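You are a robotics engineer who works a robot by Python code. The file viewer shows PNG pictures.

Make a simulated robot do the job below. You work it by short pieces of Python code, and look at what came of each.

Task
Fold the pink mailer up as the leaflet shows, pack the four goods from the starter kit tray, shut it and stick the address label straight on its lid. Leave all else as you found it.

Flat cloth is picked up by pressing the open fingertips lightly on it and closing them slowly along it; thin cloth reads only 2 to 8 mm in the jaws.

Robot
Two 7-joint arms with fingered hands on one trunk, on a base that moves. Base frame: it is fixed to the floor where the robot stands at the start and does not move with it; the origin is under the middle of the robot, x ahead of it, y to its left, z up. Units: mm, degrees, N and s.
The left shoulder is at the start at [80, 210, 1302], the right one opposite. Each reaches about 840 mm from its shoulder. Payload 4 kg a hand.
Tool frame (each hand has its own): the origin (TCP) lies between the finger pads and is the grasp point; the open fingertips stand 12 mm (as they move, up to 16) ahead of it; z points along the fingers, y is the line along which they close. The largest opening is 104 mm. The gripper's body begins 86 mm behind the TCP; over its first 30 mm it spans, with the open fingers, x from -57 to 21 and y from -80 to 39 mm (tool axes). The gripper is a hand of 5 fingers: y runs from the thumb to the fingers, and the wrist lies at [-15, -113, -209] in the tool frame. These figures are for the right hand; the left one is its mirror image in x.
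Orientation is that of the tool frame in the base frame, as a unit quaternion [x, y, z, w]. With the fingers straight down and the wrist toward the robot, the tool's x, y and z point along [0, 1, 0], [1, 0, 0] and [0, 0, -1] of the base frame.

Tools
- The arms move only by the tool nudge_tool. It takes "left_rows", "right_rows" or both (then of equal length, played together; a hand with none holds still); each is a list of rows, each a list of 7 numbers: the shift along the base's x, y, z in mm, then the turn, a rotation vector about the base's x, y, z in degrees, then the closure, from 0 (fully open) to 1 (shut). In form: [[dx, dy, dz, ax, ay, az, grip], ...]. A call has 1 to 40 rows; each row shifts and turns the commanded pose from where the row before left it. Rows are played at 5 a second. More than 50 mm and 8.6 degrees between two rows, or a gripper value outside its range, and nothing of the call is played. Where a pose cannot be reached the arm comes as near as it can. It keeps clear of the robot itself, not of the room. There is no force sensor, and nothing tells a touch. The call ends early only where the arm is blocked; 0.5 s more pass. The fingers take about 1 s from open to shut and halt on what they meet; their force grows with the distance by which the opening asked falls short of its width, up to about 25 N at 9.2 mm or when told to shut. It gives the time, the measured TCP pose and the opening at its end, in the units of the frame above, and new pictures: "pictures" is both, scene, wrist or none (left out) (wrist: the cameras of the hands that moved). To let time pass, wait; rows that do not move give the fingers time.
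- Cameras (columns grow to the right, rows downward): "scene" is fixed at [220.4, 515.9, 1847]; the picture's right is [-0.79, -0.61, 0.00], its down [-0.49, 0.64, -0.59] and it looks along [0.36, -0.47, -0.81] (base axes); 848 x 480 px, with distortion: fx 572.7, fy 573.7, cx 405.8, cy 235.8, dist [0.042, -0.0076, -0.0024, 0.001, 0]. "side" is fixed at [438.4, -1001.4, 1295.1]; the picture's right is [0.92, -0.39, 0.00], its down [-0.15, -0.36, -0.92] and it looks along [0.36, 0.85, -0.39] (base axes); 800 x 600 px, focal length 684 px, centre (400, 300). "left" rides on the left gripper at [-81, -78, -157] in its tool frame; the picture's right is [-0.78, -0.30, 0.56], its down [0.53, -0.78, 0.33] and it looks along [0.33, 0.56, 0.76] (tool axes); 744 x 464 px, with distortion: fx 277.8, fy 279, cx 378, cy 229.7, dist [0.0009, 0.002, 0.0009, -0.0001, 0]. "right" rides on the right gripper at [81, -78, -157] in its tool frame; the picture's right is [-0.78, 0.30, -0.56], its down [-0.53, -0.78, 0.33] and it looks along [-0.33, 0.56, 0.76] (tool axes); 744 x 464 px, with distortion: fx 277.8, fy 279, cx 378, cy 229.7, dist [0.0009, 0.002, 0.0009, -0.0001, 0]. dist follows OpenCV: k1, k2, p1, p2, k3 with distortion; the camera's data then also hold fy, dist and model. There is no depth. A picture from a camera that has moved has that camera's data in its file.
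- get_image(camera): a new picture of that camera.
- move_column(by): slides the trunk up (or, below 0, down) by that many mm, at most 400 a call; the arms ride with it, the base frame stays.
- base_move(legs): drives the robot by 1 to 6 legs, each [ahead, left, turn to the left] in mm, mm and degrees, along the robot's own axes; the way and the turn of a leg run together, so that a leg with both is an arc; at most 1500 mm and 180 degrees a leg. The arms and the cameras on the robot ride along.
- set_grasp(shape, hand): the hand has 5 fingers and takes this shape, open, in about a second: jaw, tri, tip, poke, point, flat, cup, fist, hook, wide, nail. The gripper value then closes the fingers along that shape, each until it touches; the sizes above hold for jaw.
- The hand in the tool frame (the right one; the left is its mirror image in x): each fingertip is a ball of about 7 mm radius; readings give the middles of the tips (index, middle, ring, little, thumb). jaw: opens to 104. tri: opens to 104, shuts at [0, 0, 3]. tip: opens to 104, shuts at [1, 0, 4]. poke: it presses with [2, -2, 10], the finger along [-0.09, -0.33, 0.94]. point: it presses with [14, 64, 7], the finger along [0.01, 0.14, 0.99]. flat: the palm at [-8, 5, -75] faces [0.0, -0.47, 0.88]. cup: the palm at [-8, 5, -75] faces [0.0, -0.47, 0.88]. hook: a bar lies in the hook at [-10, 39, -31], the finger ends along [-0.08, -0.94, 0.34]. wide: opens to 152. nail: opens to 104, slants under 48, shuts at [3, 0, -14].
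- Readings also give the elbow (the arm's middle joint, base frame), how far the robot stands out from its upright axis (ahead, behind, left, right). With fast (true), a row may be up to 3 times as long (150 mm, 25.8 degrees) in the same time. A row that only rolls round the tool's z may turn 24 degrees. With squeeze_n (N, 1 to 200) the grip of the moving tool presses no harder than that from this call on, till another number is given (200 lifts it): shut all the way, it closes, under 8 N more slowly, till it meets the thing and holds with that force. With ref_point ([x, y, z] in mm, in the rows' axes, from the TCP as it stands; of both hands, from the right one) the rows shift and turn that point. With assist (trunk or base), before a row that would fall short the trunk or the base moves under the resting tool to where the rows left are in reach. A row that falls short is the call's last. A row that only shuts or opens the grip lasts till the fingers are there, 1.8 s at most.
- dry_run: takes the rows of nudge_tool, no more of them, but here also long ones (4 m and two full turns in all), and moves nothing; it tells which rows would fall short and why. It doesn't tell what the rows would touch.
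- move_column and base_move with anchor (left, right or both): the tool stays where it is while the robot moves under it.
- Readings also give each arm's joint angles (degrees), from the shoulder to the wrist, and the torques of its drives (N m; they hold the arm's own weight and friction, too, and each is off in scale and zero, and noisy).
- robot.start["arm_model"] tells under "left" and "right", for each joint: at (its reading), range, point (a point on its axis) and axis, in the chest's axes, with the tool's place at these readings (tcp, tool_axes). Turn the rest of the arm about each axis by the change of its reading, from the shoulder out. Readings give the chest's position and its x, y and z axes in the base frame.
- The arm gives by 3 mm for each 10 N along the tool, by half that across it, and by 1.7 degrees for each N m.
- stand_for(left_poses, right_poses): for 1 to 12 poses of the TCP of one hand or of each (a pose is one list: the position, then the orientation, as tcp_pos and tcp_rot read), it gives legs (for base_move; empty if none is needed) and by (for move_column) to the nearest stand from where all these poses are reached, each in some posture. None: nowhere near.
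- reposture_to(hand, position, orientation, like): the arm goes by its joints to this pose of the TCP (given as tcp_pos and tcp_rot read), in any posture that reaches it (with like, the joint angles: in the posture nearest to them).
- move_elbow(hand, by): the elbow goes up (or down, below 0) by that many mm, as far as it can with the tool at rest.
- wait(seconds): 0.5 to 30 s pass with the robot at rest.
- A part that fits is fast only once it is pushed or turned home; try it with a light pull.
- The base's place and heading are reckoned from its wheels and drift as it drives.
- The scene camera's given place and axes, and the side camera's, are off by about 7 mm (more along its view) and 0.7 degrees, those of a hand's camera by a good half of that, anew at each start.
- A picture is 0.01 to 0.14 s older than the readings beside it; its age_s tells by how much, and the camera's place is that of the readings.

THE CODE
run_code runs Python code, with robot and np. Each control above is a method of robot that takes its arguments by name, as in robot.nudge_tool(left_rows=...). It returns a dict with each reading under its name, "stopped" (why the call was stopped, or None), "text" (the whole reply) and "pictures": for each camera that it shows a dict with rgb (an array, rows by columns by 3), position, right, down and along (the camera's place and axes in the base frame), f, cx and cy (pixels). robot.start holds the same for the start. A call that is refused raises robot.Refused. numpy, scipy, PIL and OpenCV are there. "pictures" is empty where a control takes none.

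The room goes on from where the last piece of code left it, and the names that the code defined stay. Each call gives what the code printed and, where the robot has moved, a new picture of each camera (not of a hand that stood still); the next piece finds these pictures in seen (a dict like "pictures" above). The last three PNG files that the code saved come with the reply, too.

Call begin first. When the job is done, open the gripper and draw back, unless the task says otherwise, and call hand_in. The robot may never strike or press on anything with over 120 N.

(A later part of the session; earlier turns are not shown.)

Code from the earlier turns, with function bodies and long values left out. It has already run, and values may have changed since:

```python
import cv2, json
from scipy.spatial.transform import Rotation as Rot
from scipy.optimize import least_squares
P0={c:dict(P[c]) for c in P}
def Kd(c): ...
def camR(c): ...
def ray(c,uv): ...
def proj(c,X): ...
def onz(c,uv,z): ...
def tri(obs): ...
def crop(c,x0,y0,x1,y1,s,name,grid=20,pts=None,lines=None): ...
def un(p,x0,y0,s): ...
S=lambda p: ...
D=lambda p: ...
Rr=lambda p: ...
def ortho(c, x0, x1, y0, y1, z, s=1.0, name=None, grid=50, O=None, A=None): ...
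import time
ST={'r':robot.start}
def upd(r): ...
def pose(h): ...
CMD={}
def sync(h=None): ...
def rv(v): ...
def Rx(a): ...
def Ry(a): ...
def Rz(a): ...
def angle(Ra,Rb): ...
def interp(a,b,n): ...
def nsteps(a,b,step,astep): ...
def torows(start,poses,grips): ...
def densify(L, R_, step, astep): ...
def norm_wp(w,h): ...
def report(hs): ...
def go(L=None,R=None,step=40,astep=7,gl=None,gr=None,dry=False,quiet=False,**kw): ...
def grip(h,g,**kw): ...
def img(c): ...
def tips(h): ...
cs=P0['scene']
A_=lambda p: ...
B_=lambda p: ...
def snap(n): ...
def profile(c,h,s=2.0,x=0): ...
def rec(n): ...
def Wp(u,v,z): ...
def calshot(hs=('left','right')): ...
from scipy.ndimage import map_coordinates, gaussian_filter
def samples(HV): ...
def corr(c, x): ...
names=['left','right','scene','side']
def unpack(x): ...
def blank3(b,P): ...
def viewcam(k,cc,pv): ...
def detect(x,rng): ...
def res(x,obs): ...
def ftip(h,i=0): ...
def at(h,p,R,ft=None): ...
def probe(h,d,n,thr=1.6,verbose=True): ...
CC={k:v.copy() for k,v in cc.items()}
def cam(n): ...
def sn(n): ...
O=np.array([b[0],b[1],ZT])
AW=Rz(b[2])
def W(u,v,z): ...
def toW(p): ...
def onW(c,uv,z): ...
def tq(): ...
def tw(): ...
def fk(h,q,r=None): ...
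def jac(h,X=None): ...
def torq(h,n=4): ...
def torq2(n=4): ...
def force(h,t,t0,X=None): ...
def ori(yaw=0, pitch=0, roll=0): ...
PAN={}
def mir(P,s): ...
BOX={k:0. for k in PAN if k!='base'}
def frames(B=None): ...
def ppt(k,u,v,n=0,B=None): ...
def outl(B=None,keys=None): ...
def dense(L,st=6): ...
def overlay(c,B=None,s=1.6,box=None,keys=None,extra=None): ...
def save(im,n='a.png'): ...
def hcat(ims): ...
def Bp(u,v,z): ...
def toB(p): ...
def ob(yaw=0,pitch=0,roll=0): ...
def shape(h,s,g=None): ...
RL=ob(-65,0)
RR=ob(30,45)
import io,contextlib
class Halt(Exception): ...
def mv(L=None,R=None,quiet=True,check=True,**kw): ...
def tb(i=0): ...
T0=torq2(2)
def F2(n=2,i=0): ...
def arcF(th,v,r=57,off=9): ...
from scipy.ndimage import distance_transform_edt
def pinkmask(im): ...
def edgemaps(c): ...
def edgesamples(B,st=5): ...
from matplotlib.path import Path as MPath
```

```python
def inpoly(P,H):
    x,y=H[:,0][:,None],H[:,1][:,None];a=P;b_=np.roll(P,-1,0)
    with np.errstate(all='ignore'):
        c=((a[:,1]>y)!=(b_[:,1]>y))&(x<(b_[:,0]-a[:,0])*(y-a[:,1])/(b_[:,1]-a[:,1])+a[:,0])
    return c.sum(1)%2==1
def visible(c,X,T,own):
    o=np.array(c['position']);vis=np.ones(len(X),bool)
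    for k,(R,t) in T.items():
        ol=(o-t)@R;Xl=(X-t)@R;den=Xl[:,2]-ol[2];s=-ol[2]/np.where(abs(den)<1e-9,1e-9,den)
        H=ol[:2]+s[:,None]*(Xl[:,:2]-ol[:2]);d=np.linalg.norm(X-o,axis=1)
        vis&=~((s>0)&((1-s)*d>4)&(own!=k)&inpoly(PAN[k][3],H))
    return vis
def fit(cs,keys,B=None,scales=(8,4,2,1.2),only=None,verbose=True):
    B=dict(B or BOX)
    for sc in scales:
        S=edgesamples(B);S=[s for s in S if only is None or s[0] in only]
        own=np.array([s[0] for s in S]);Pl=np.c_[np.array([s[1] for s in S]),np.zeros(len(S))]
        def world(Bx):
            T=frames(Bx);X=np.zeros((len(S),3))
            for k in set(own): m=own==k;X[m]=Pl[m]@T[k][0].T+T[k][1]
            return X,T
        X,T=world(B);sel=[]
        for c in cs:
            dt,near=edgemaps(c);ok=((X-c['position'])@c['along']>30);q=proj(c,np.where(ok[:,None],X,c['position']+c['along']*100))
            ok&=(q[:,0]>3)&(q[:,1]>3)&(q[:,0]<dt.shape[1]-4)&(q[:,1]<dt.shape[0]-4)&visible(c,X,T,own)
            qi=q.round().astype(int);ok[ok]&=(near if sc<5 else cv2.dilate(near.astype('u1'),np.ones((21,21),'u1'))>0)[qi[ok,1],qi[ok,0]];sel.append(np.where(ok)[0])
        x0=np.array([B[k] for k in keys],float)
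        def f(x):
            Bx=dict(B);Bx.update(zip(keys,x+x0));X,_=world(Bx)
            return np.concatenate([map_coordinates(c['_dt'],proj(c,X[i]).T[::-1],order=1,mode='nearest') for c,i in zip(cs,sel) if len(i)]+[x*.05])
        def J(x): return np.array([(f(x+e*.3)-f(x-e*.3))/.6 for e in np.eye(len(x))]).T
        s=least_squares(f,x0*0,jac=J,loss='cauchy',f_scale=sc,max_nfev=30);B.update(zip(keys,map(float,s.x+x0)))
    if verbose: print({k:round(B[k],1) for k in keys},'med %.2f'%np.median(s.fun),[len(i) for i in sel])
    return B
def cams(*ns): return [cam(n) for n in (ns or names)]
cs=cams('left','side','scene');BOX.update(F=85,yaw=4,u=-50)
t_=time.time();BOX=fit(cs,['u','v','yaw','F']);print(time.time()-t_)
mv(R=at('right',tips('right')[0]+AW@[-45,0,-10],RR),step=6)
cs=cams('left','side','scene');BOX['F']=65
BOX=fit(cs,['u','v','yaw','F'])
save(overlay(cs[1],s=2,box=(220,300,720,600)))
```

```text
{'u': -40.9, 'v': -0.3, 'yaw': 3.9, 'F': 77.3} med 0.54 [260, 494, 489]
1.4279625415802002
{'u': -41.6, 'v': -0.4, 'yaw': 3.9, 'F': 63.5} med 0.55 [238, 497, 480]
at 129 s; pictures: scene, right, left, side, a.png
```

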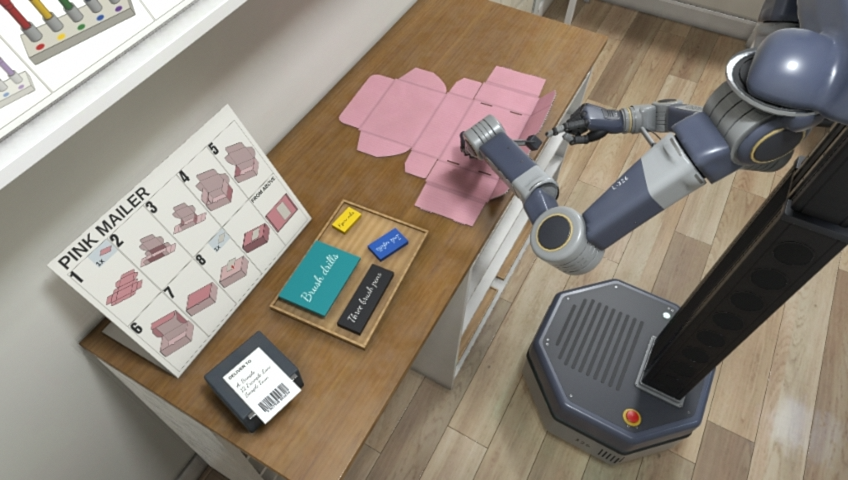

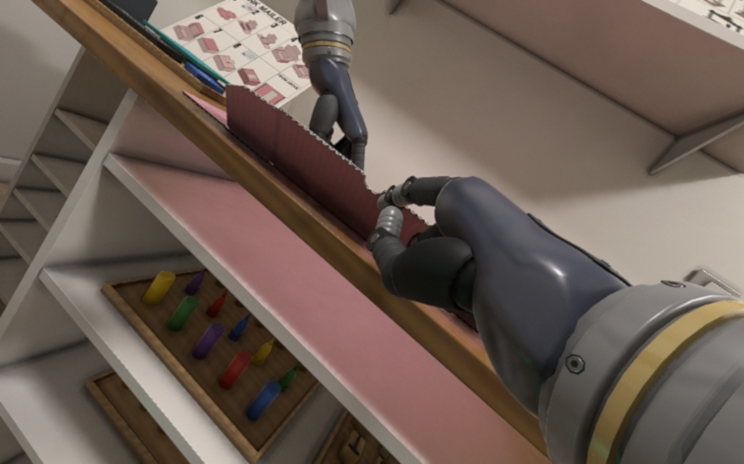

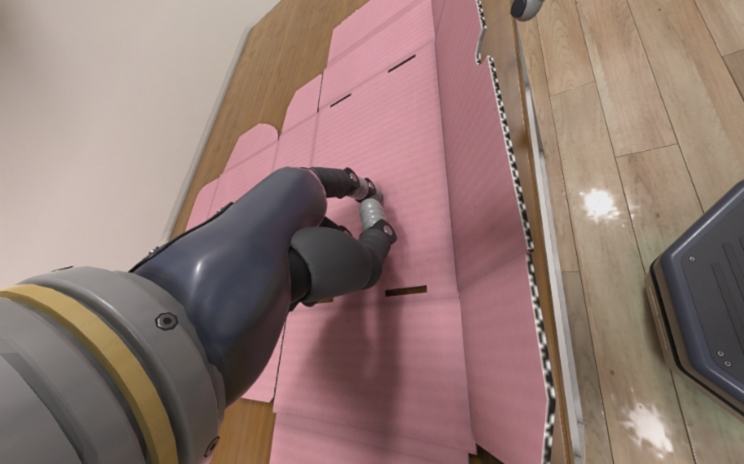

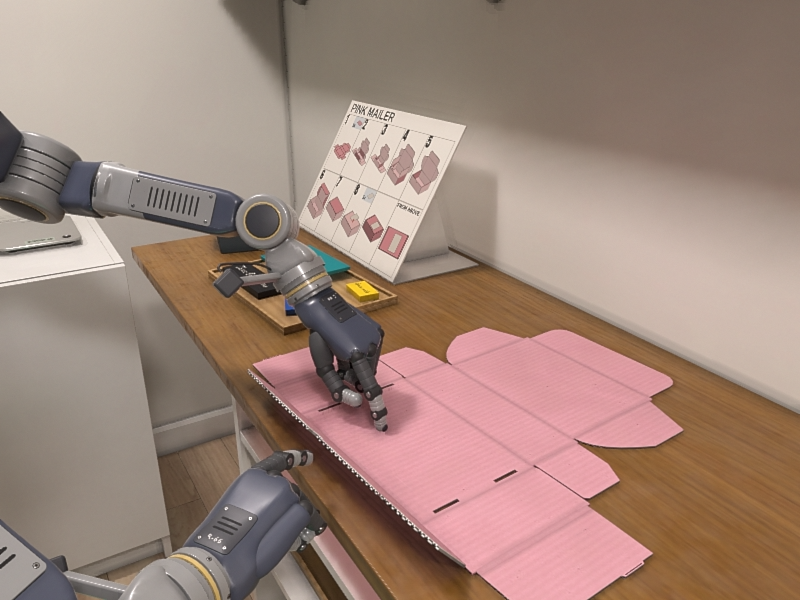

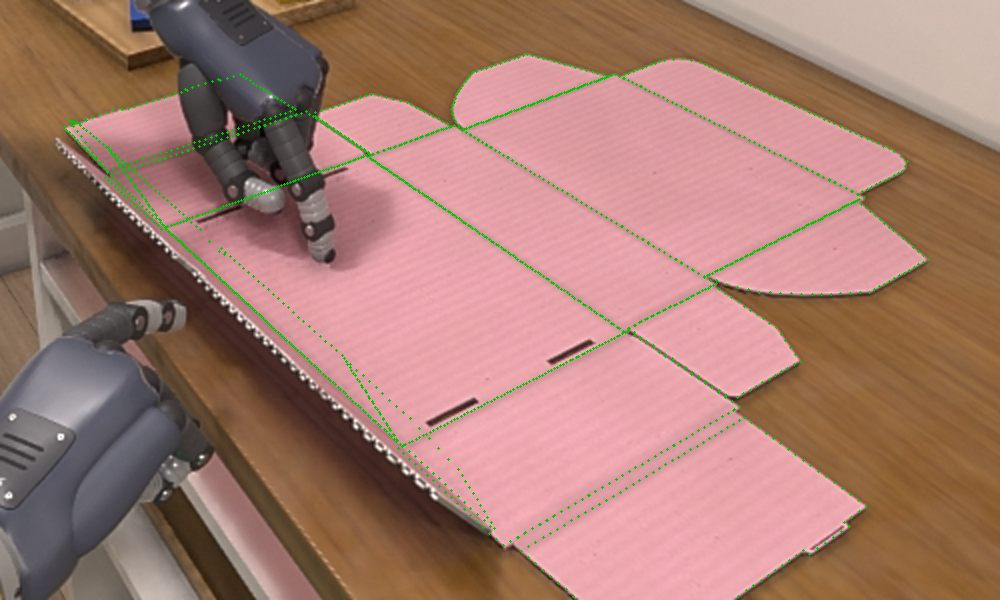

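```python
def score(cs,B,only):
    S=[s for s in edgesamples(B,4) if s[0] in only];T=frames(B);own=np.array([s[0] for s in S])
    X=np.array([T[k][0]@np.array([*p,0])+T[k][1] for k,p in S]);tot=0
    for c in cs:
        dt,near=edgemaps(c);ok=((X-c['position'])@c['along']>30);q=proj(c,np.where(ok[:,None],X,c['position']+c['along']*100))
        ok&=(q[:,0]>3)&(q[:,1]>3)&(q[:,0]<dt.shape[1]-4)&(q[:,1]<dt.shape[0]-4)&visible(c,X,T,own)
        if ok.any(): d=map_coordinates(dt,q[ok].T[::-1],order=1);tot+=(np.exp(-d*d/4)-.2).sum()
    return tot
def kids(k): return [k]+[x for j in PAN if PAN[j][0]==k for x in kids(j)]
def scan(cs,k,lo,hi,st=1.5,only=None):
    A=np.arange(lo,hi,st);s=np.array([score(cs,{**BOX,k:a},only or kids(k)) for a in A])
    pk=[i for i in np.argsort(-s) if (i==0 or s[i]>=s[i-1]) and (i==len(s)-1 or s[i]>=s[i+1])][:3]
    print(k,[(round(float(A[i]),1),int(s[i])) for i in pk]);BOX[k]=float(A[pk[0]])
scan(cs,'F',30,100)
# rough hand model (right hand, tool frame)
MCP=np.array([[9,27,-84],[-11,30,-82],[-29,25,-85],[-46,19,-90.]])
def handballs(h,ft=None):
    ft=np.array(ST['r'][h+'_fingertips'] if ft is None else ft,float).copy();m=np.array([-1,1,1]) if h=='left' else np.ones(3);ft=ft*m
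    out=[]
    def seg(a,b_,r0,r1,n,name):
        for t in np.linspace(0,1,n): out.append((np.array(a)*(1-t)+np.array(b_)*t,r0*(1-t)+r1*t,name))
    for i,nm in enumerate(['index','middle','ring','little']):
        Ls=np.array([47,28,20.])*[1,1.05,1,.88][i];d=ft[i]-MCP[i];D=np.hypot(d[1],d[2])
        bs=np.radians(np.arange(0,110,1.));pl=lambda b_:np.cumsum(Ls*np.exp(1j*np.array([0,b_,1.75*b_])))
        bb=bs[np.argmin([abs(abs(pl(b_)[-1])-D) for b_ in bs])];J=pl(bb);J=J/J[-1]*(d[1]+1j*d[2])
        pts=[MCP[i]]+[MCP[i]+np.array([d[0]*f,j.real,j.imag]) for j,f in zip(J,(.5,.8,1))]
        seg(pts[0],pts[1],10,8.5,6,nm+'P');seg(pts[1],pts[2],8.5,8,4,nm+'M');seg(pts[2],pts[3],8,7,4,nm+'D')
    a=np.array([6,-25,-85.]);d=ft[4]-a;D=np.linalg.norm(d);e=d/D;o=np.array([.2,-1,.3]);o-=e*(o@e);o/=np.linalg.norm(o);bulge=.5*np.sqrt(max(97**2-D*D,25))*.8
    p1=a+d*.4+o*bulge;p2=a+d*.8+o*bulge*.7
    seg(a,p1,14,11,5,'thumbP');seg(p1,p2,9,8.5,4,'thumbM');seg(p2,ft[4],8,7,4,'thumbD')
    for x_ in (5,-15,-38): seg([x_,15,-88],[x_*.8-3,-45,-120],17,25,5,'palm')
    seg([-15,-70,-145],[-15,-113,-209],42,48,4,'wrist');seg([20,-90,-170],[81,-80,-162],10,10,5,'cam');out.append((np.array([84,-84,-166.]),24,'cam'))
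    return np.array([o[0]*m for o in out]),np.array([o[1] for o in out]),[o[2] for o in out]
def polydist(P,Xl):
    a=P;b_=np.roll(P,-1,0);d=b_-a;t=np.clip(((Xl[:,None,:2]-a)*d).sum(2)/(d*d).sum(1),0,1)
    e=np.linalg.norm(Xl[:,None,:2]-a-t[...,None]*d,axis=2).min(1);e[inpoly(P,Xl[:,:2])]=0
    return np.hypot(e,Xl[:,2]+.8)-.8
def clear(h,ps,B=None,ft=None,lim=6,skip=(),pr=True):
    X,r,nm=handballs(h,ft);X=X@ps[1].T+ps[0];out={}
    Xw=(X-O)@AW;ed=-170+Xw[:,1]*.0148
    ds={'table':np.hypot(np.maximum(Xw[:,2]+2,0),np.maximum(ed-Xw[:,0],0))-r}
    for k,(R,t) in frames(B).items(): ds[k]=polydist(PAN[k][3],(X-t)@R)-r
    for k,d in ds.items():
        for i in np.argsort(d):
            if d[i]>lim: break
            if nm[i] not in skip and (k,nm[i][:-1]) not in out: out[(k,nm[i][:-1])]=(nm[i],round(float(d[i])))
    s=' '.join('%s/%s:%d'%(k[0],v[0],v[1]) for k,v in out.items())
    if pr: print(h,s or 'clear')
    return s
print(toB(tips('left')[0]));clear('left',CMD['left']);clear('right',CMD['right'])
mv(L=at('left',Bp(-25,25,16),RL),R=at('right',Bp(-190,-150,110),ob(30,30)),step=20)
mv(L=at('left',Bp(-55,0,13),RL),step=10)
mv(L=(CMD['left'][0]+AW@[-52,0,0],None),step=6)
mv(L=(CMD['left'][0]+AW@[15,0,20],None),step=10)
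cs=cams('left','side','scene');BOX['u']-=38;BOX=fit(cs,['u','v','yaw']);scan(cs,'F',30,100)
```

```text
F [(48.0, 142), (43.5, 79), (79.5, 75)]
[-20.8  37.9   6.8]
left table/indexD:-4 base/indexD:-7
right clear
{'u': -66.6, 'v': -0.5, 'yaw': 3.8} med 0.58 [286, 463, 470]
F [(48.0, 123), (57.0, 75), (36.0, 60)]
at 137 s; pictures: scene, right, left, side
```

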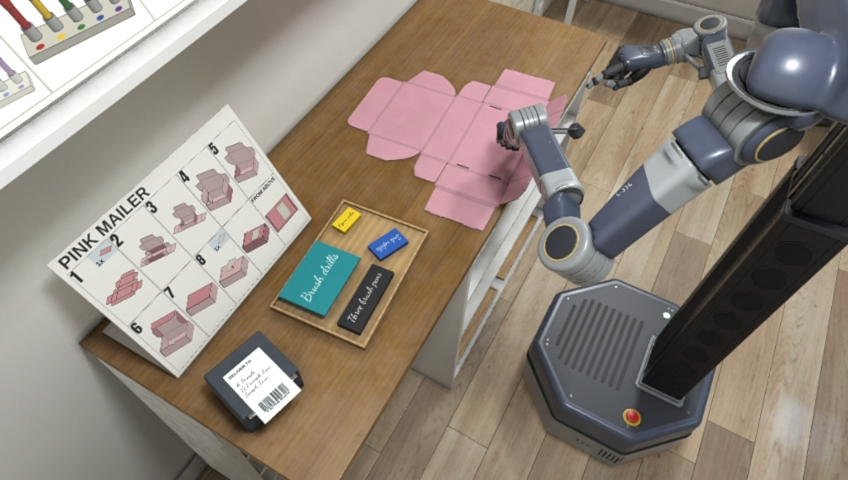

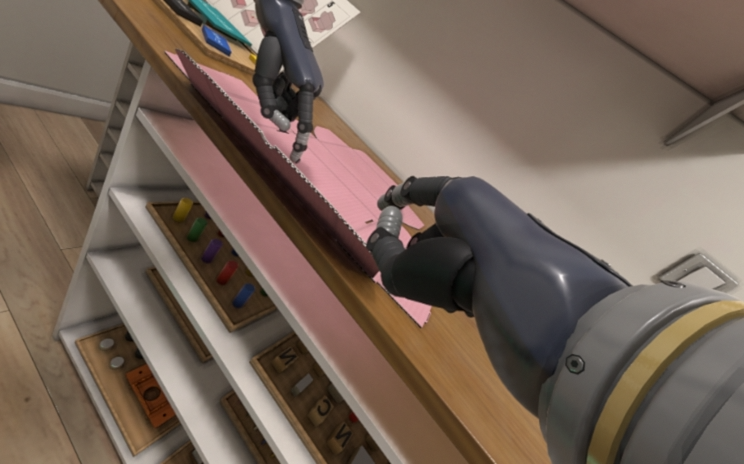

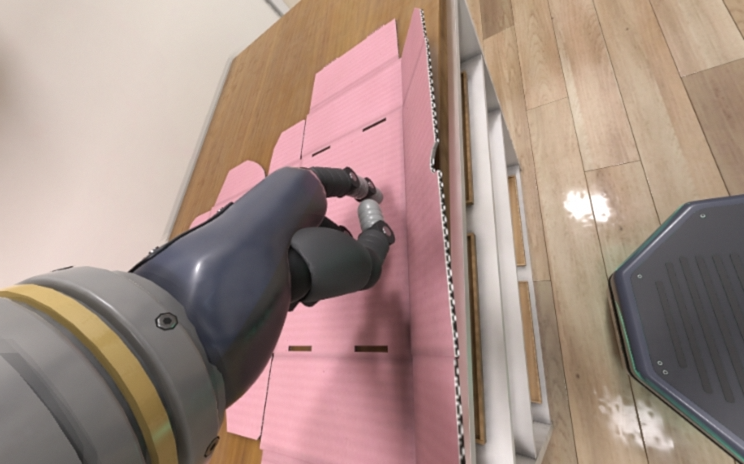

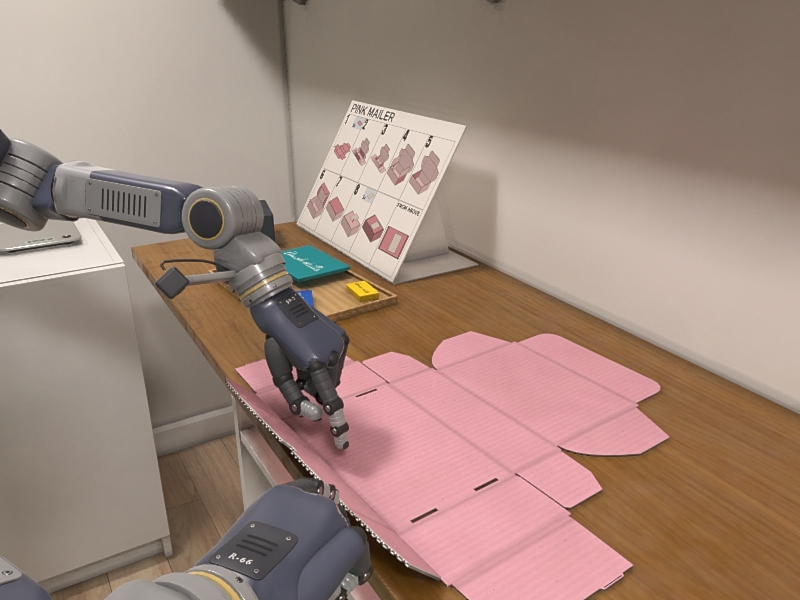

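```python
JAW0={'right':robot.start['right_fingertips'],'left':robot.start['left_fingertips']}
def RB(): return AW@Rz(BOX['yaw'])
def backpose(th,thh,a,r=140,v=-112,off=9,ft=(-2,58.4,3.5)):
    t=np.radians(th);d=np.array([np.cos(t),0,np.sin(t)]);n=np.array([-np.sin(t),0,np.cos(t)])
    p=Bp(*(np.array([72.5,v,1])+r*d-off*n))
    t=np.radians(thh);d=np.array([np.cos(t),0,np.sin(t)]);y=-np.array([-np.sin(t),0,np.cos(t)])
    z=np.cos(np.radians(a))*np.array([0,1,0])+np.sin(np.radians(a))*d
    R=RB()@np.array([np.cross(y,z),y,z]).T
    return at('right',p,R,ft)
path=[(15,25,35),(30,35,30),(50,50,25),(70,65,15),(90,80,5),(110,92,0),(128,100,-5)]
for q in path:
    ps=backpose(*q);print(q,toB(ps[0]),'wrist',toW(ps[0]+ps[1]@[-15,-113,-209]),end=' ');clear('right',ps,{**BOX,'B':q[0]},JAW0['right'])
def plist(ps): return [float(x) for x in list(ps[0])+list(Rot.from_matrix(ps[1]).as_quat())]
print(robot.stand_for(right_poses=[plist(backpose(*q)) for q in path])['text'])
```

```text
(15, 25, 35) [ 185.  -116.    81.3] wrist [ -30.5 -277.3  127.9] right table/littleM:0 table/middleM:3 table/ringP:5 lid/middleD:2 lid/ringD:5 eBR/littleP:-10 eBR/ringP:-3 eBR/palm:3 wR/indexM:-4 wR/middleD:2 wR/ringP:3 wR/littleM:5
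(30, 35, 30) [ 164.7 -116.   111. ] wrist [ -43.6 -289.2  136.2] right lid/middleD:2 lid/ringD:3 lid/littleD:5 eBR/littleP:-8 eBR/ringP:5 wR/indexM:-6 wR/ringP:-1 wR/littleM:1 wR/middleD:2
(50, 50, 25) [ 124.9 -116.   140.3] wrist [ -73.8 -300.8  134.8] right lid/ringD:1 lid/middleD:2 lid/littleD:5 eBR/littleM:-1 wR/indexM:-8 wR/ringM:-4 wR/littleM:-3 wR/middleP:-1
(70, 65, 15) [  76.3 -115.9  155.1] wrist [-100.5 -317.4  140.7] right lid/ringD:0 lid/middleD:2 lid/indexD:6 wR/indexM:-8 wR/ringM:-7 wR/littleD:-6 wR/middleP:-2
(90, 80, 5) [  24.3 -115.7  152.8] wrist [-137.6 -328.6  139.8] right lid/middleD:2 lid/ringD:2 lid/indexD:5 wR/ringM:-9 wR/littleD:-7 wR/indexM:-7 wR/middleP:-4
(110, 92, 0) [ -25.4 -115.5  135.6] wrist [-182.4 -333.5  116.7] right lid/middleD:2 lid/ringD:4 lid/indexD:6 wR/ringM:-8 wR/indexP:-8 wR/middleP:-6 wR/littleD:-2
(128, 100, -5) [ -64.5 -115.3  109. ] wrist [-220.9 -336.4   92.6] right lid/middleD:2 wR/ringM:-7 wR/indexP:-5 wR/middleP:-5 wR/littleD:3
legs: [[75.0, 0.0, 0.0]]
by: -100.0
at 137 s; pictures: scene, side
```

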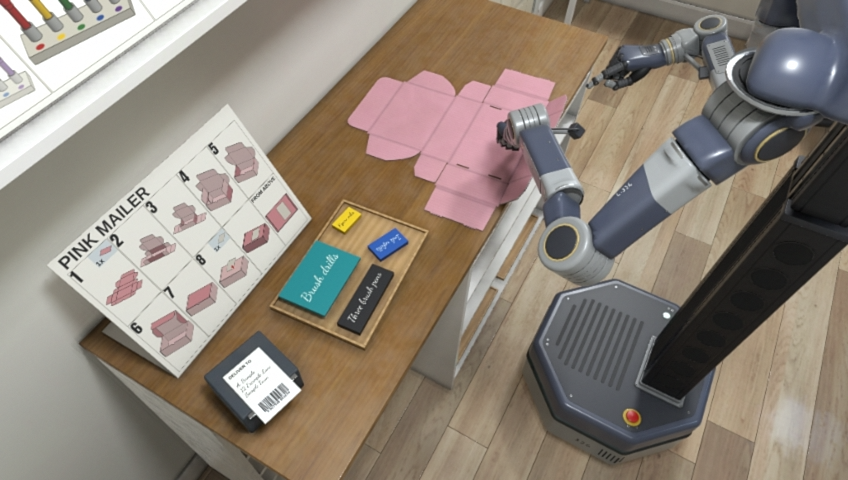

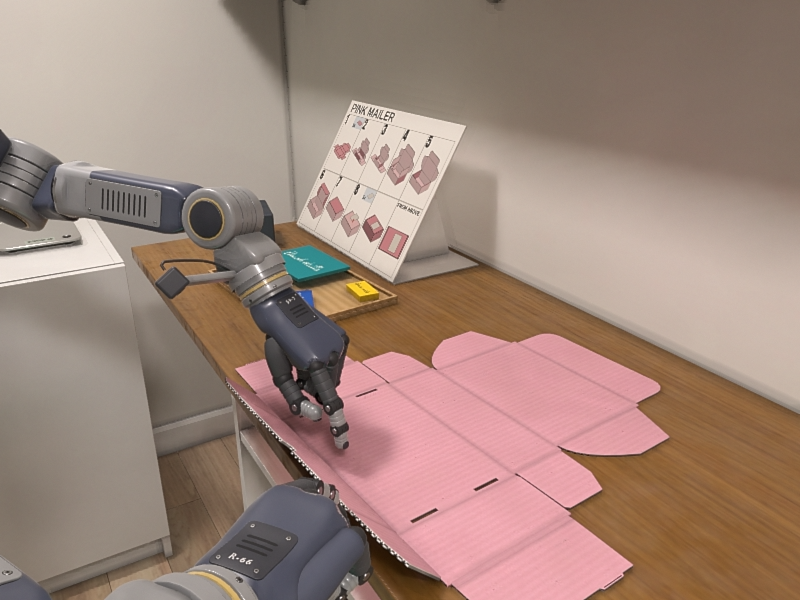

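```python
FIX={}
for n in ('scene','side'):
    c=corr(P0[n],CC[n]);FIX[n]=(toW(c['position']),AW.T@camR(c).T)
def fixc(c,n):
    if n in FIX:
        d=dict(c);d['position']=W(*FIX[n][0]);d['right'],d['down'],d['along']=(AW@FIX[n][1]).T
    else: d=corr(c,CC[n])
    d['name']=n;return d
def cam(n): return fixc(robot.get_image(camera=n)['pictures'][n],n)
def sn(n): return fixc(seen[n],n)
def rereg(cs,only=None,apply=True):
    global O,AW
    B2=fit(cs,['u','v','yaw'],only=only,scales=(10,5,2.5,1.2))
    d=[B2[k]-BOX[k] for k in('u','v','yaw')];print('drift',np.round(d,2))
    if apply:
        pb=W(B2['u'],B2['v'],0);AW=AW@Rz(d[2]);O=pb-AW@np.array([BOX['u'],BOX['v'],0])
mv(L=[(CMD['left'][0]+[0,0,120],None),at('left',W(-40,200,250),ori(-30,10))],R=[(CMD['right'][0]+[0,0,80],None),at('right',W(-60,-200,250),ori(30,10))])
rereg(cams('left','right'),apply=False)
upd(robot.base_move(legs=[[75,-20,0]]));upd(robot.move_column(by=-100));sync()
print(ST['r']['robot x, y, heading'],ST['r']['chest position'],toW(ST['r']['chest position']))
rereg(cams('left','right'))
```

```text
{'u': -68.9, 'v': -0.3, 'yaw': 3.8} med 0.68 [473, 498]
drift [-2.3  0.3 -0. ]
[246.5, -468.0, 8.5] [250.3, -468.4, 1203.7] [-506.1   18.3  363.2]
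{'u': -66.8, 'v': -1.6, 'yaw': 3.8} med 0.72 [310, 334]
drift [-0.1 -1.1 -0. ]
at 143 s; pictures: scene, right, left, side
```

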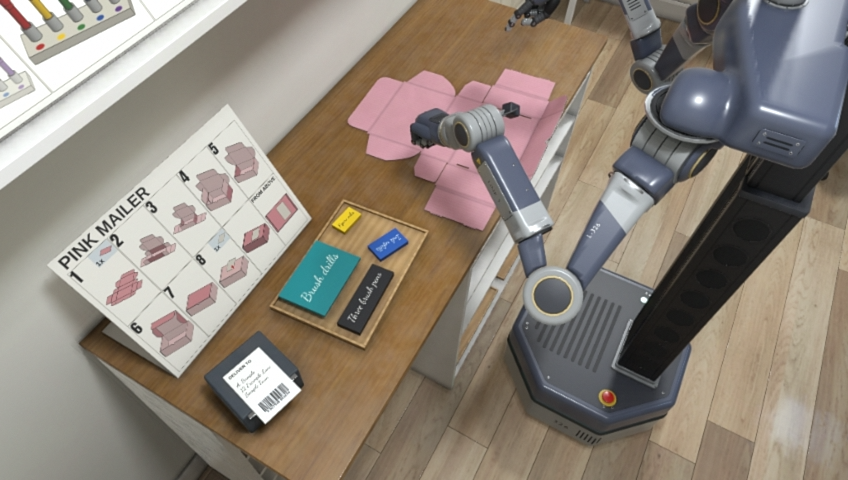

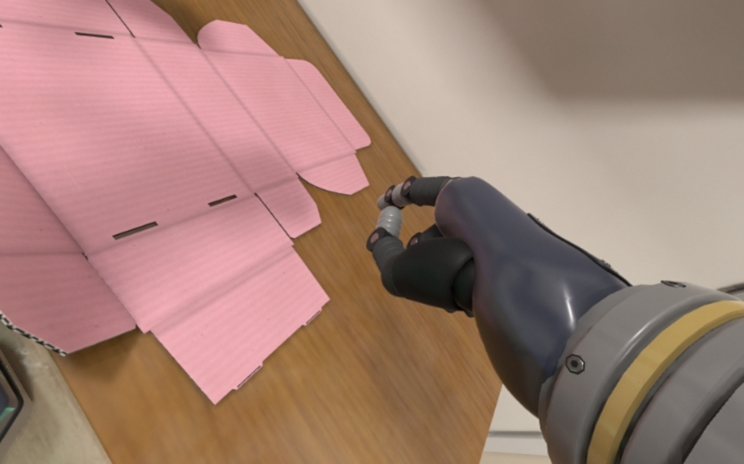

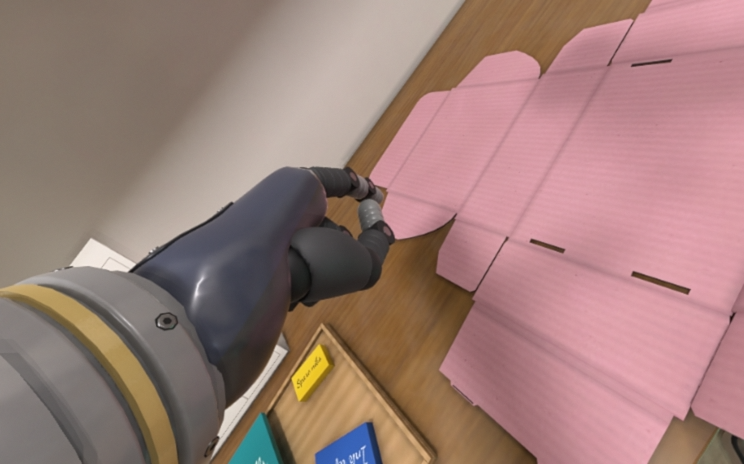

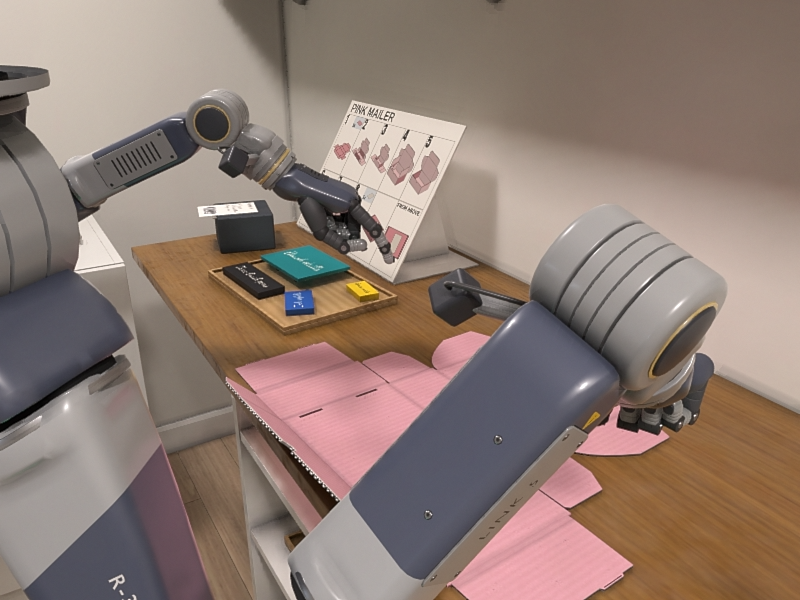

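```python
def elb(): print('elbows W',toW(ST['r']['left_elbow']),toW(ST['r']['right_elbow']),'q',np.round(ST['r']['left_joint angles']),np.round(ST['r']['right_joint angles']))
elb()
upd(robot.move_elbow(hand='right',by=120));elb()
shape('right','jaw')
pre=backpose(22,30,30,r=150,v=-200)
clear('right',pre)
print(robot.dry_run(right_rows=torows(CMD['right'],interp(CMD['right'],(pre[0]+[0,0,70],pre[1]),20),[0]*20))['text'])
def onF(phi,v,r=58,off=8):
    t=np.radians(phi);return Bp(-72.5-r*np.cos(t)+off*np.sin(t),v,1+r*np.sin(t)+off*np.cos(t))
RL=ob(-50,0)
for ph in (48,35,20): clear('left',at('left',onF(ph,30),RL),{**BOX,'F':ph})
```

```text
elbows W [-354.7  468.3  198.6] [-348.3 -306.9   97. ] q [ 69.  57. -75. 112.  61. -67.   2.] [ 50.  32. -26. 108.  50. -97. -30.]
elbows W [-353.5  467.8  195.2] [-414.3 -452.1  215. ] q [ 69.  57. -75. 112.  61. -67.   2.] [ 82.  62. -76. 108.  75. -64. -13.]
right jaw 103.8 [[6.1, 59.1, 3.1], [-10.4, 58.9, 4.0], [-28.4, 60.4, -0.1], [-43.1, 56.3, -19.0], [-0.2, -59.4, 2.4]]
right clear
every row is in reach
right fingertips at the last pose, as now bent (base frame): [[948.0, -569.0, 962.0], [934.0, -562.0, 955.0], [919.0, -560.0, 946.0], [900.0, -574.0, 937.0], [885.0, -581.0, 1062.0]]
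left F/indexD:0
left F/indexD:0
left F/indexD:0
at 146 s; pictures: scene, right, side
```

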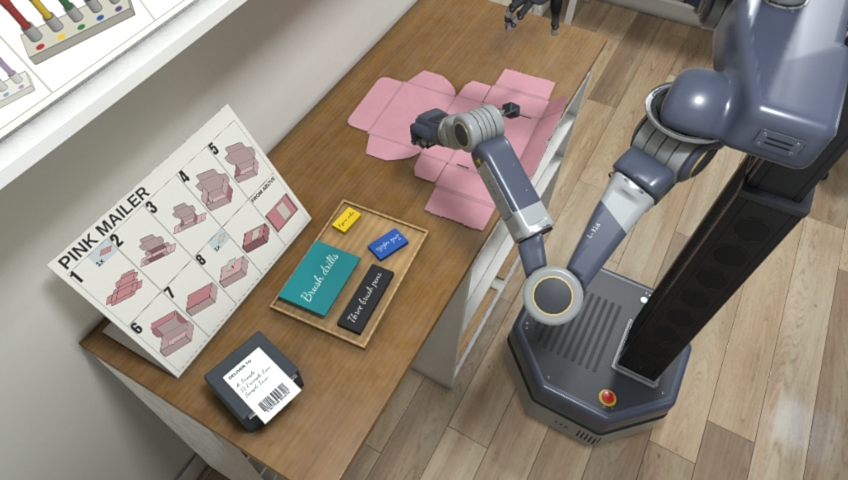

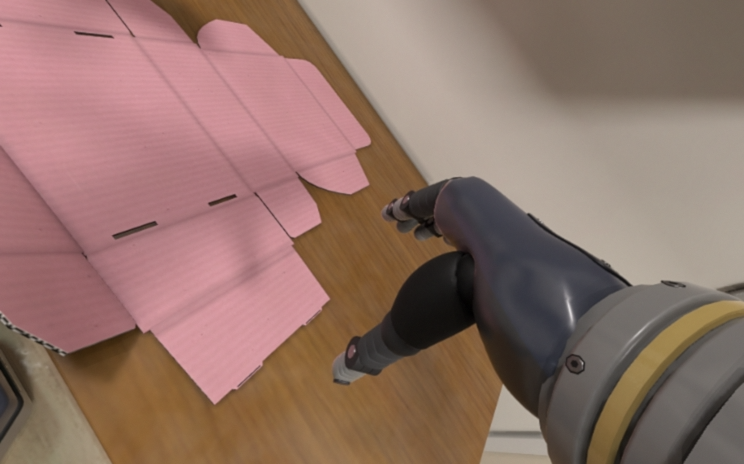

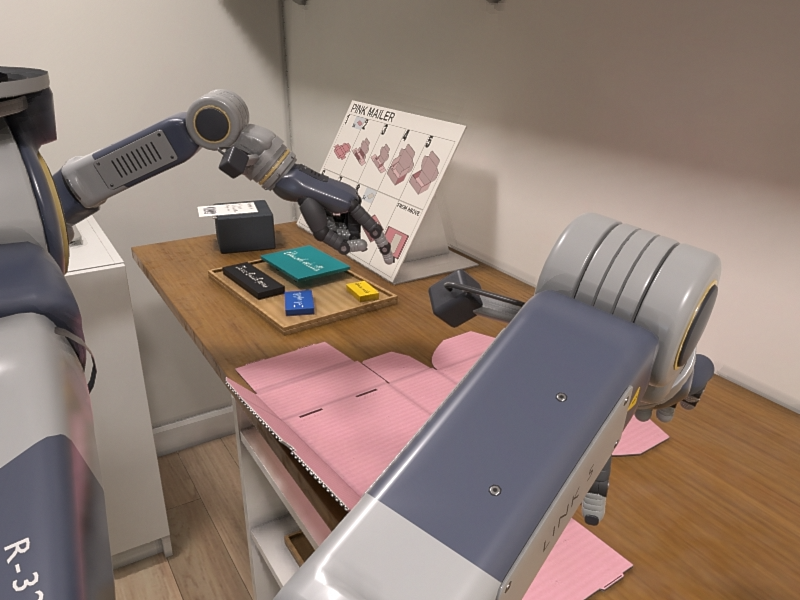

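```python
far=backpose(35,35,30,r=170,v=-300)
mv(L=[at('left',onF(48,30)+[0,0,60],RL),at('left',onF(48,30,off=14),RL)],R=[(far[0]+[0,0,50],far[1]),far],step=30)
elb()
mv(L=[at('left',onF(ph,30),RL) for ph in range(48,17,-5)],step=4)
```

```text
elbows W [-359.   445.2  164.7] [-307.4 -393.2  180.2] q [  69.   48. -114.  136.   30.  -72.   24.] [ 54.  55. -57.  45. 119. -67.  60.]
at 155 s; pictures: scene, right, left, side
```

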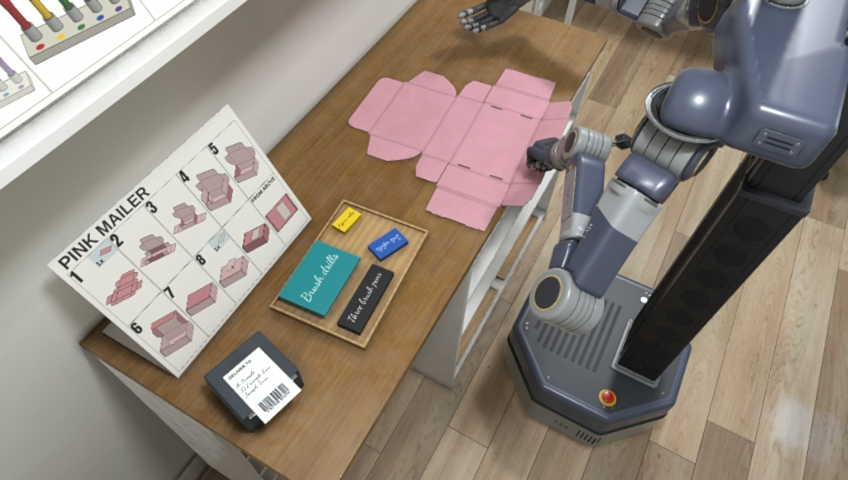

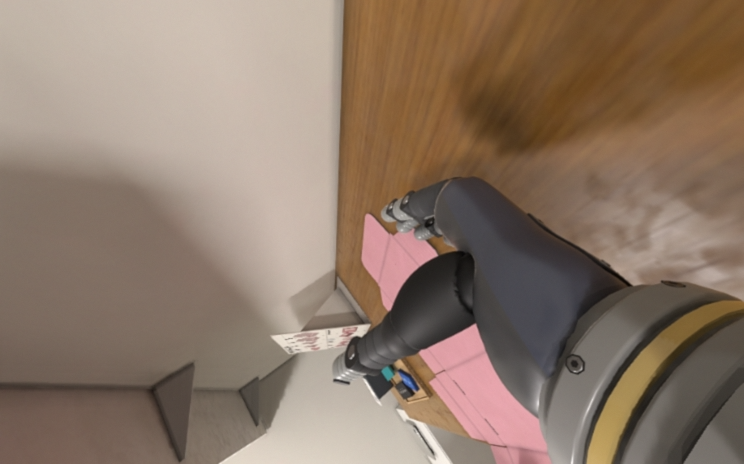

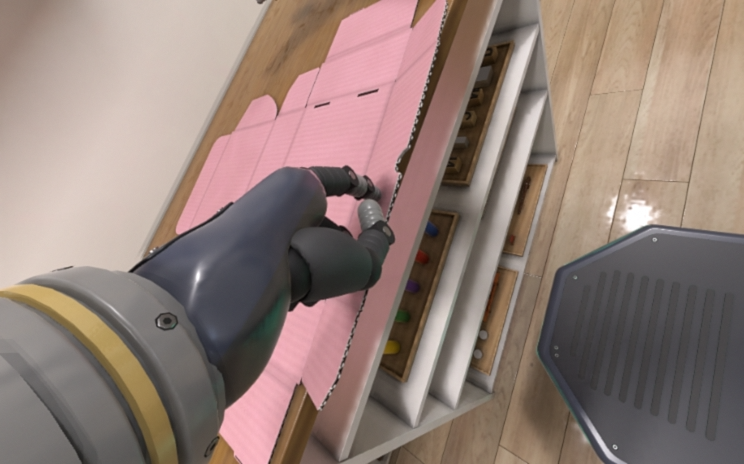

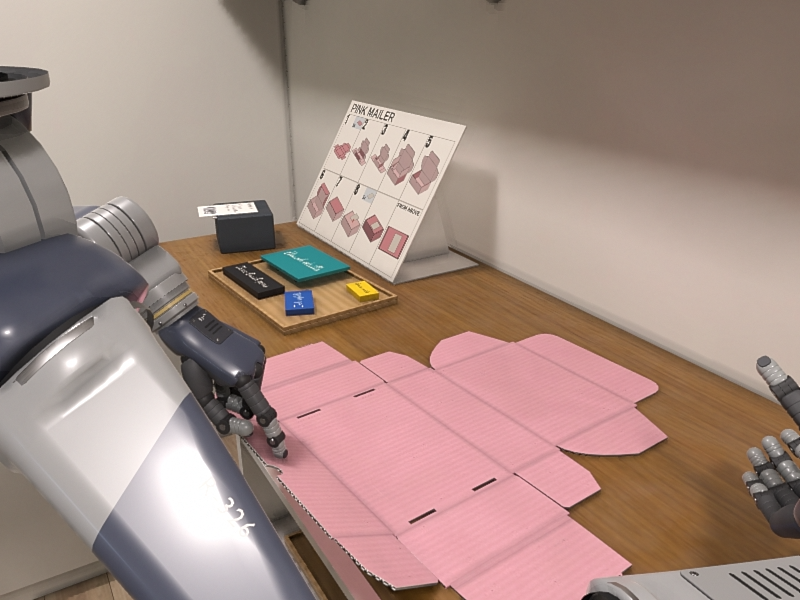

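```python
cs=cams('left','side','scene');scan(cs,'F',0,50)
B2=fit(cs,['u','v','yaw','z','pitch','B','lid','F'])
T1=torq2(3);tb()
mv(L=[at('left',onF(ph,30),RL) for ph in (13,8,3)],step=4)
T2=torq2(3);tb()
cs=cams('left','side','scene');scan(cs,'F',-10,50)
B2=fit(cs,['u','v','yaw','z','pitch','B','lid','F'])
print(force('left',T2['left'],T1['left']),T1['left'],T2['left'])
```

```text
F [(22.5, 114), (10.5, 72)]
{'u': -67.5, 'v': -0.5, 'yaw': 4.1, 'z': -0.5, 'pitch': -0.5, 'B': 0.2, 'lid': -1.1, 'F': 13.3} med 0.76 [312, 381, 473]
tips(B) L [-128.3   32.5   27.4] R [ 220.7 -303.4   95.3]
tips(B) L [-129.7   30.3   14.3] R [ 220.8 -303.5   95.3]
F [(-1.0, 97), (27.5, 37), (48.5, 9)]
{'u': -70.1, 'v': 0.2, 'yaw': 3.7, 'z': -5.5, 'pitch': -6.6, 'B': -8.0, 'lid': 1.2, 'F': 7.1} med 0.61 [307, 352, 470]
[ 0.2 -0.6  0.1] [ 0.8  4.4  1.4  4.2 -0.1  0.3 -0.1] [ 0.7  3.9  1.4  4.4 -0.1  0.5 -0.1]
at 160 s; pictures: scene, left, side
```

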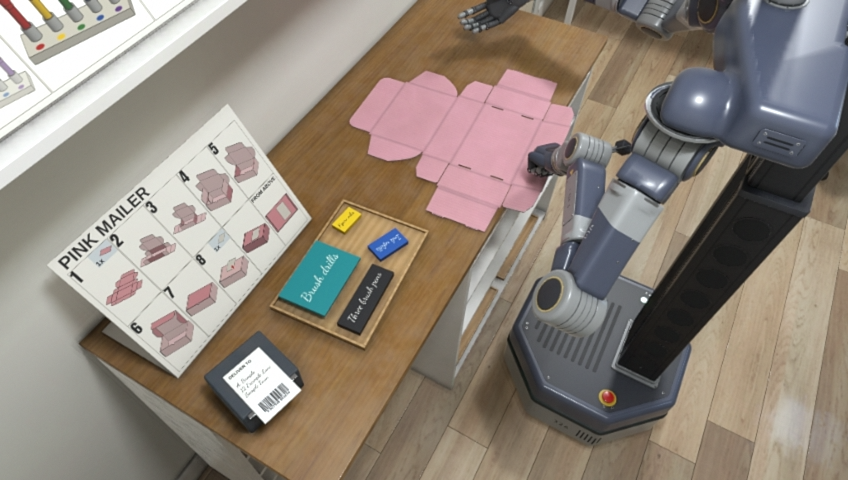

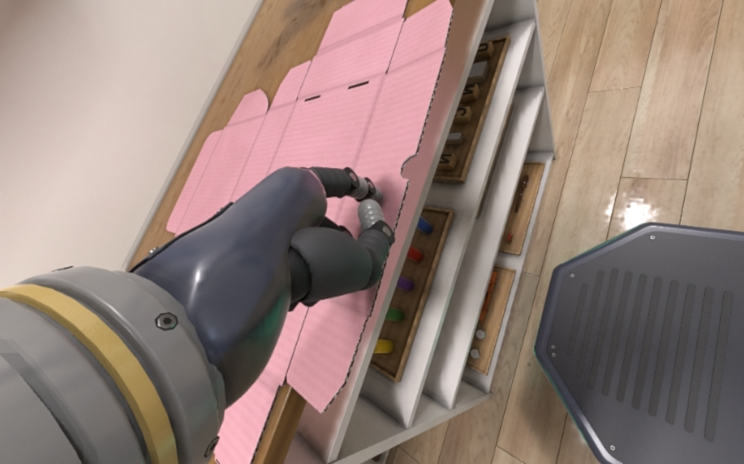

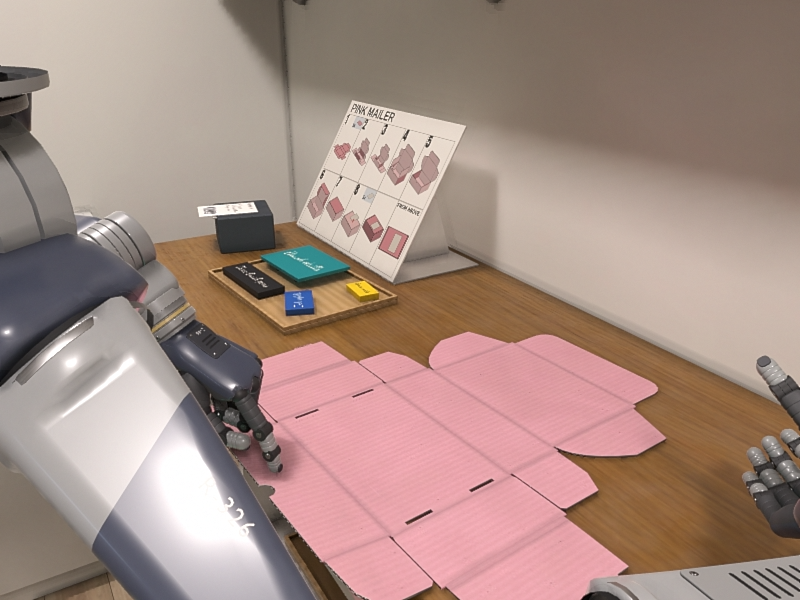

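```python
mv(L=[at('left',onF(ph,30),RL) for ph in (15,30,45,60)]+[at('left',Bp(-70,40,110),RL)],step=8)
T3=torq2(2)
cs=cams('left','side','scene');scan(cs,'F',-10,70)
BOX=fit(cs,['u','v','yaw','F'])
print(T3['left'])
```

```text
F [(12.5, 70), (53.0, 16), (-10.0, -21)]
{'u': -71.6, 'v': -0.1, 'yaw': 3.6, 'F': 17.0} med 0.62 [391, 458, 403]
[ 0.9  5.8  2.7  2.7 -0.3  0.8 -0.1]
at 164 s; pictures: scene, left, side
```

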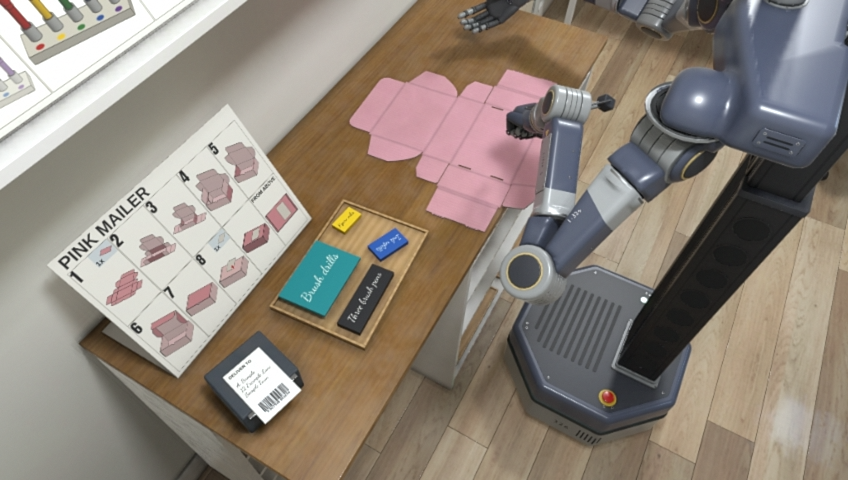

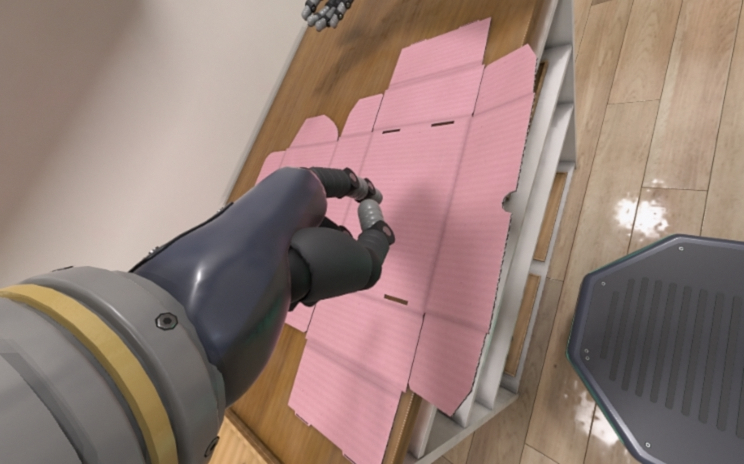

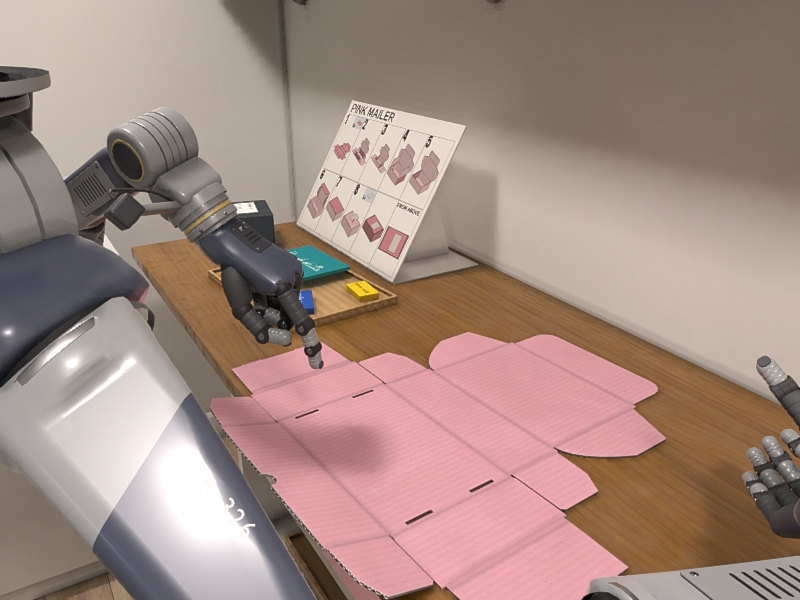

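```python
BOX['F']=14.
mv(R=(far[0]+[0,0,60],far[1]))
shape('right','point')
RL=ob(-88,-8);RR=ob(50,42)
hold=lambda z:at('left',Bp(2,15,z),RL)
for t in (0,45,90,120,140): 
    clear('left',hold(7),{**BOX,'F':t},skip=('indexD',));clear('right',at('right',arcF(t,-25,60),RR),{**BOX,'F':t})
mv(L=[hold(100),hold(30),hold(25),hold(25)],R=[at('right',Bp(-60,-230,200),ob(40,15)),at('right',Bp(-170,-70,110),RR),at('right',Bp(-175,-40,20),RR),at('right',Bp(-165,-30,-12),RR)],step=30)
elb()
T0=torq2(2)
mv(L=hold(-4),R=at('right',Bp(-133,-25,-12),RR),step=5)
F2();tb();print(ftip('left'))
```

```text
right point 0.0 [[14.5, 57.6, 3.4], [-9.7, -6.9, -56.6], [-24.2, -10.1, -62.9], [-37.2, -10.4, -67.2], [18.8, 30.6, -27.2]]
left clear
right F/middleM:-8 F/littleM:-7 F/ringP:-7 F/indexD:-7 eFR/littleM:-9 eFR/ringP:5
left clear
right F/littleM:-7 F/ringP:-5 F/indexD:-4 F/middleP:2 eFR/littleM:-6 eFR/ringP:5
left clear
right F/littleM:-3 F/indexD:0 F/ringM:3 eFR/littleM:-2
left clear
right F/indexD:0 F/littleP:3 F/ringP:5 eFR/littleM:4
left F/thumbM:4
right F/indexD:0 F/ringM:6 eFR/littleM:5 eFR/ringM:6
right hand would fall short: row 25, 26, 27, 28, 29, 30, 31, 32, 33, 34 (row 25: joint 1, 6 at its end (1 is at the shoulder); short by 5.0 mm and 1.0 degrees; another posture of the arm reaches the last pose; with assist the robot looks for a place from which the rows are in reach)
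left fingertips at the last pose, as now bent (base frame): [[680.0, -402.0, 865.0], [687.0, -338.0, 931.0], [702.0, -332.0, 937.0], [713.0, -329.0, 941.0], [670.0, -377.0, 896.0]]
right fingertips at the last pose, as now bent (base frame): [[527.0, -484.0, 830.0], [507.0, -574.0, 831.0], [518.0, -586.0, 834.0], [527.0, -594.0, 837.0], [505.0, -519.0, 834.0]]
Traceback (most recent call last):
  File "code36", line 9, in <module>
    mv(L=[hold(100),hold(30),hold(25),hold(25)],R=[at('right',Bp(-60,-230,200),ob(40,15)),at('right',Bp(-170,-70,110),RR),at('right',Bp(-175,-40,20),RR),at('right',Bp(-165,-30,-12),RR)],step=30)
    ~~^^^^^^^^^^^^^^^^^^^^^^^^^^^^^^^^^^^^^^^^^^^^^^^^^^^^^^^^^^^^^^^^^^^^^^^^^^^^^^^^^^^^^^^^^^^^^^^^^^^^^^^^^^^^^^^^^^^^^^^^^^^^^^^^^^^^^^^^^^^^^^^^^^^^^^^^^^^^^^^^^^^^^^^^^^^^^^^^^^^^^^^^^^^^
  File "code25", line 9, in mv
    print(t[:900]);raise Halt('not in reach')
                   ^^^^^^^^^^^^^^^^^^^^^^^^^^
Halt: not in reach
at 168 s; pictures: scene, right, side
```

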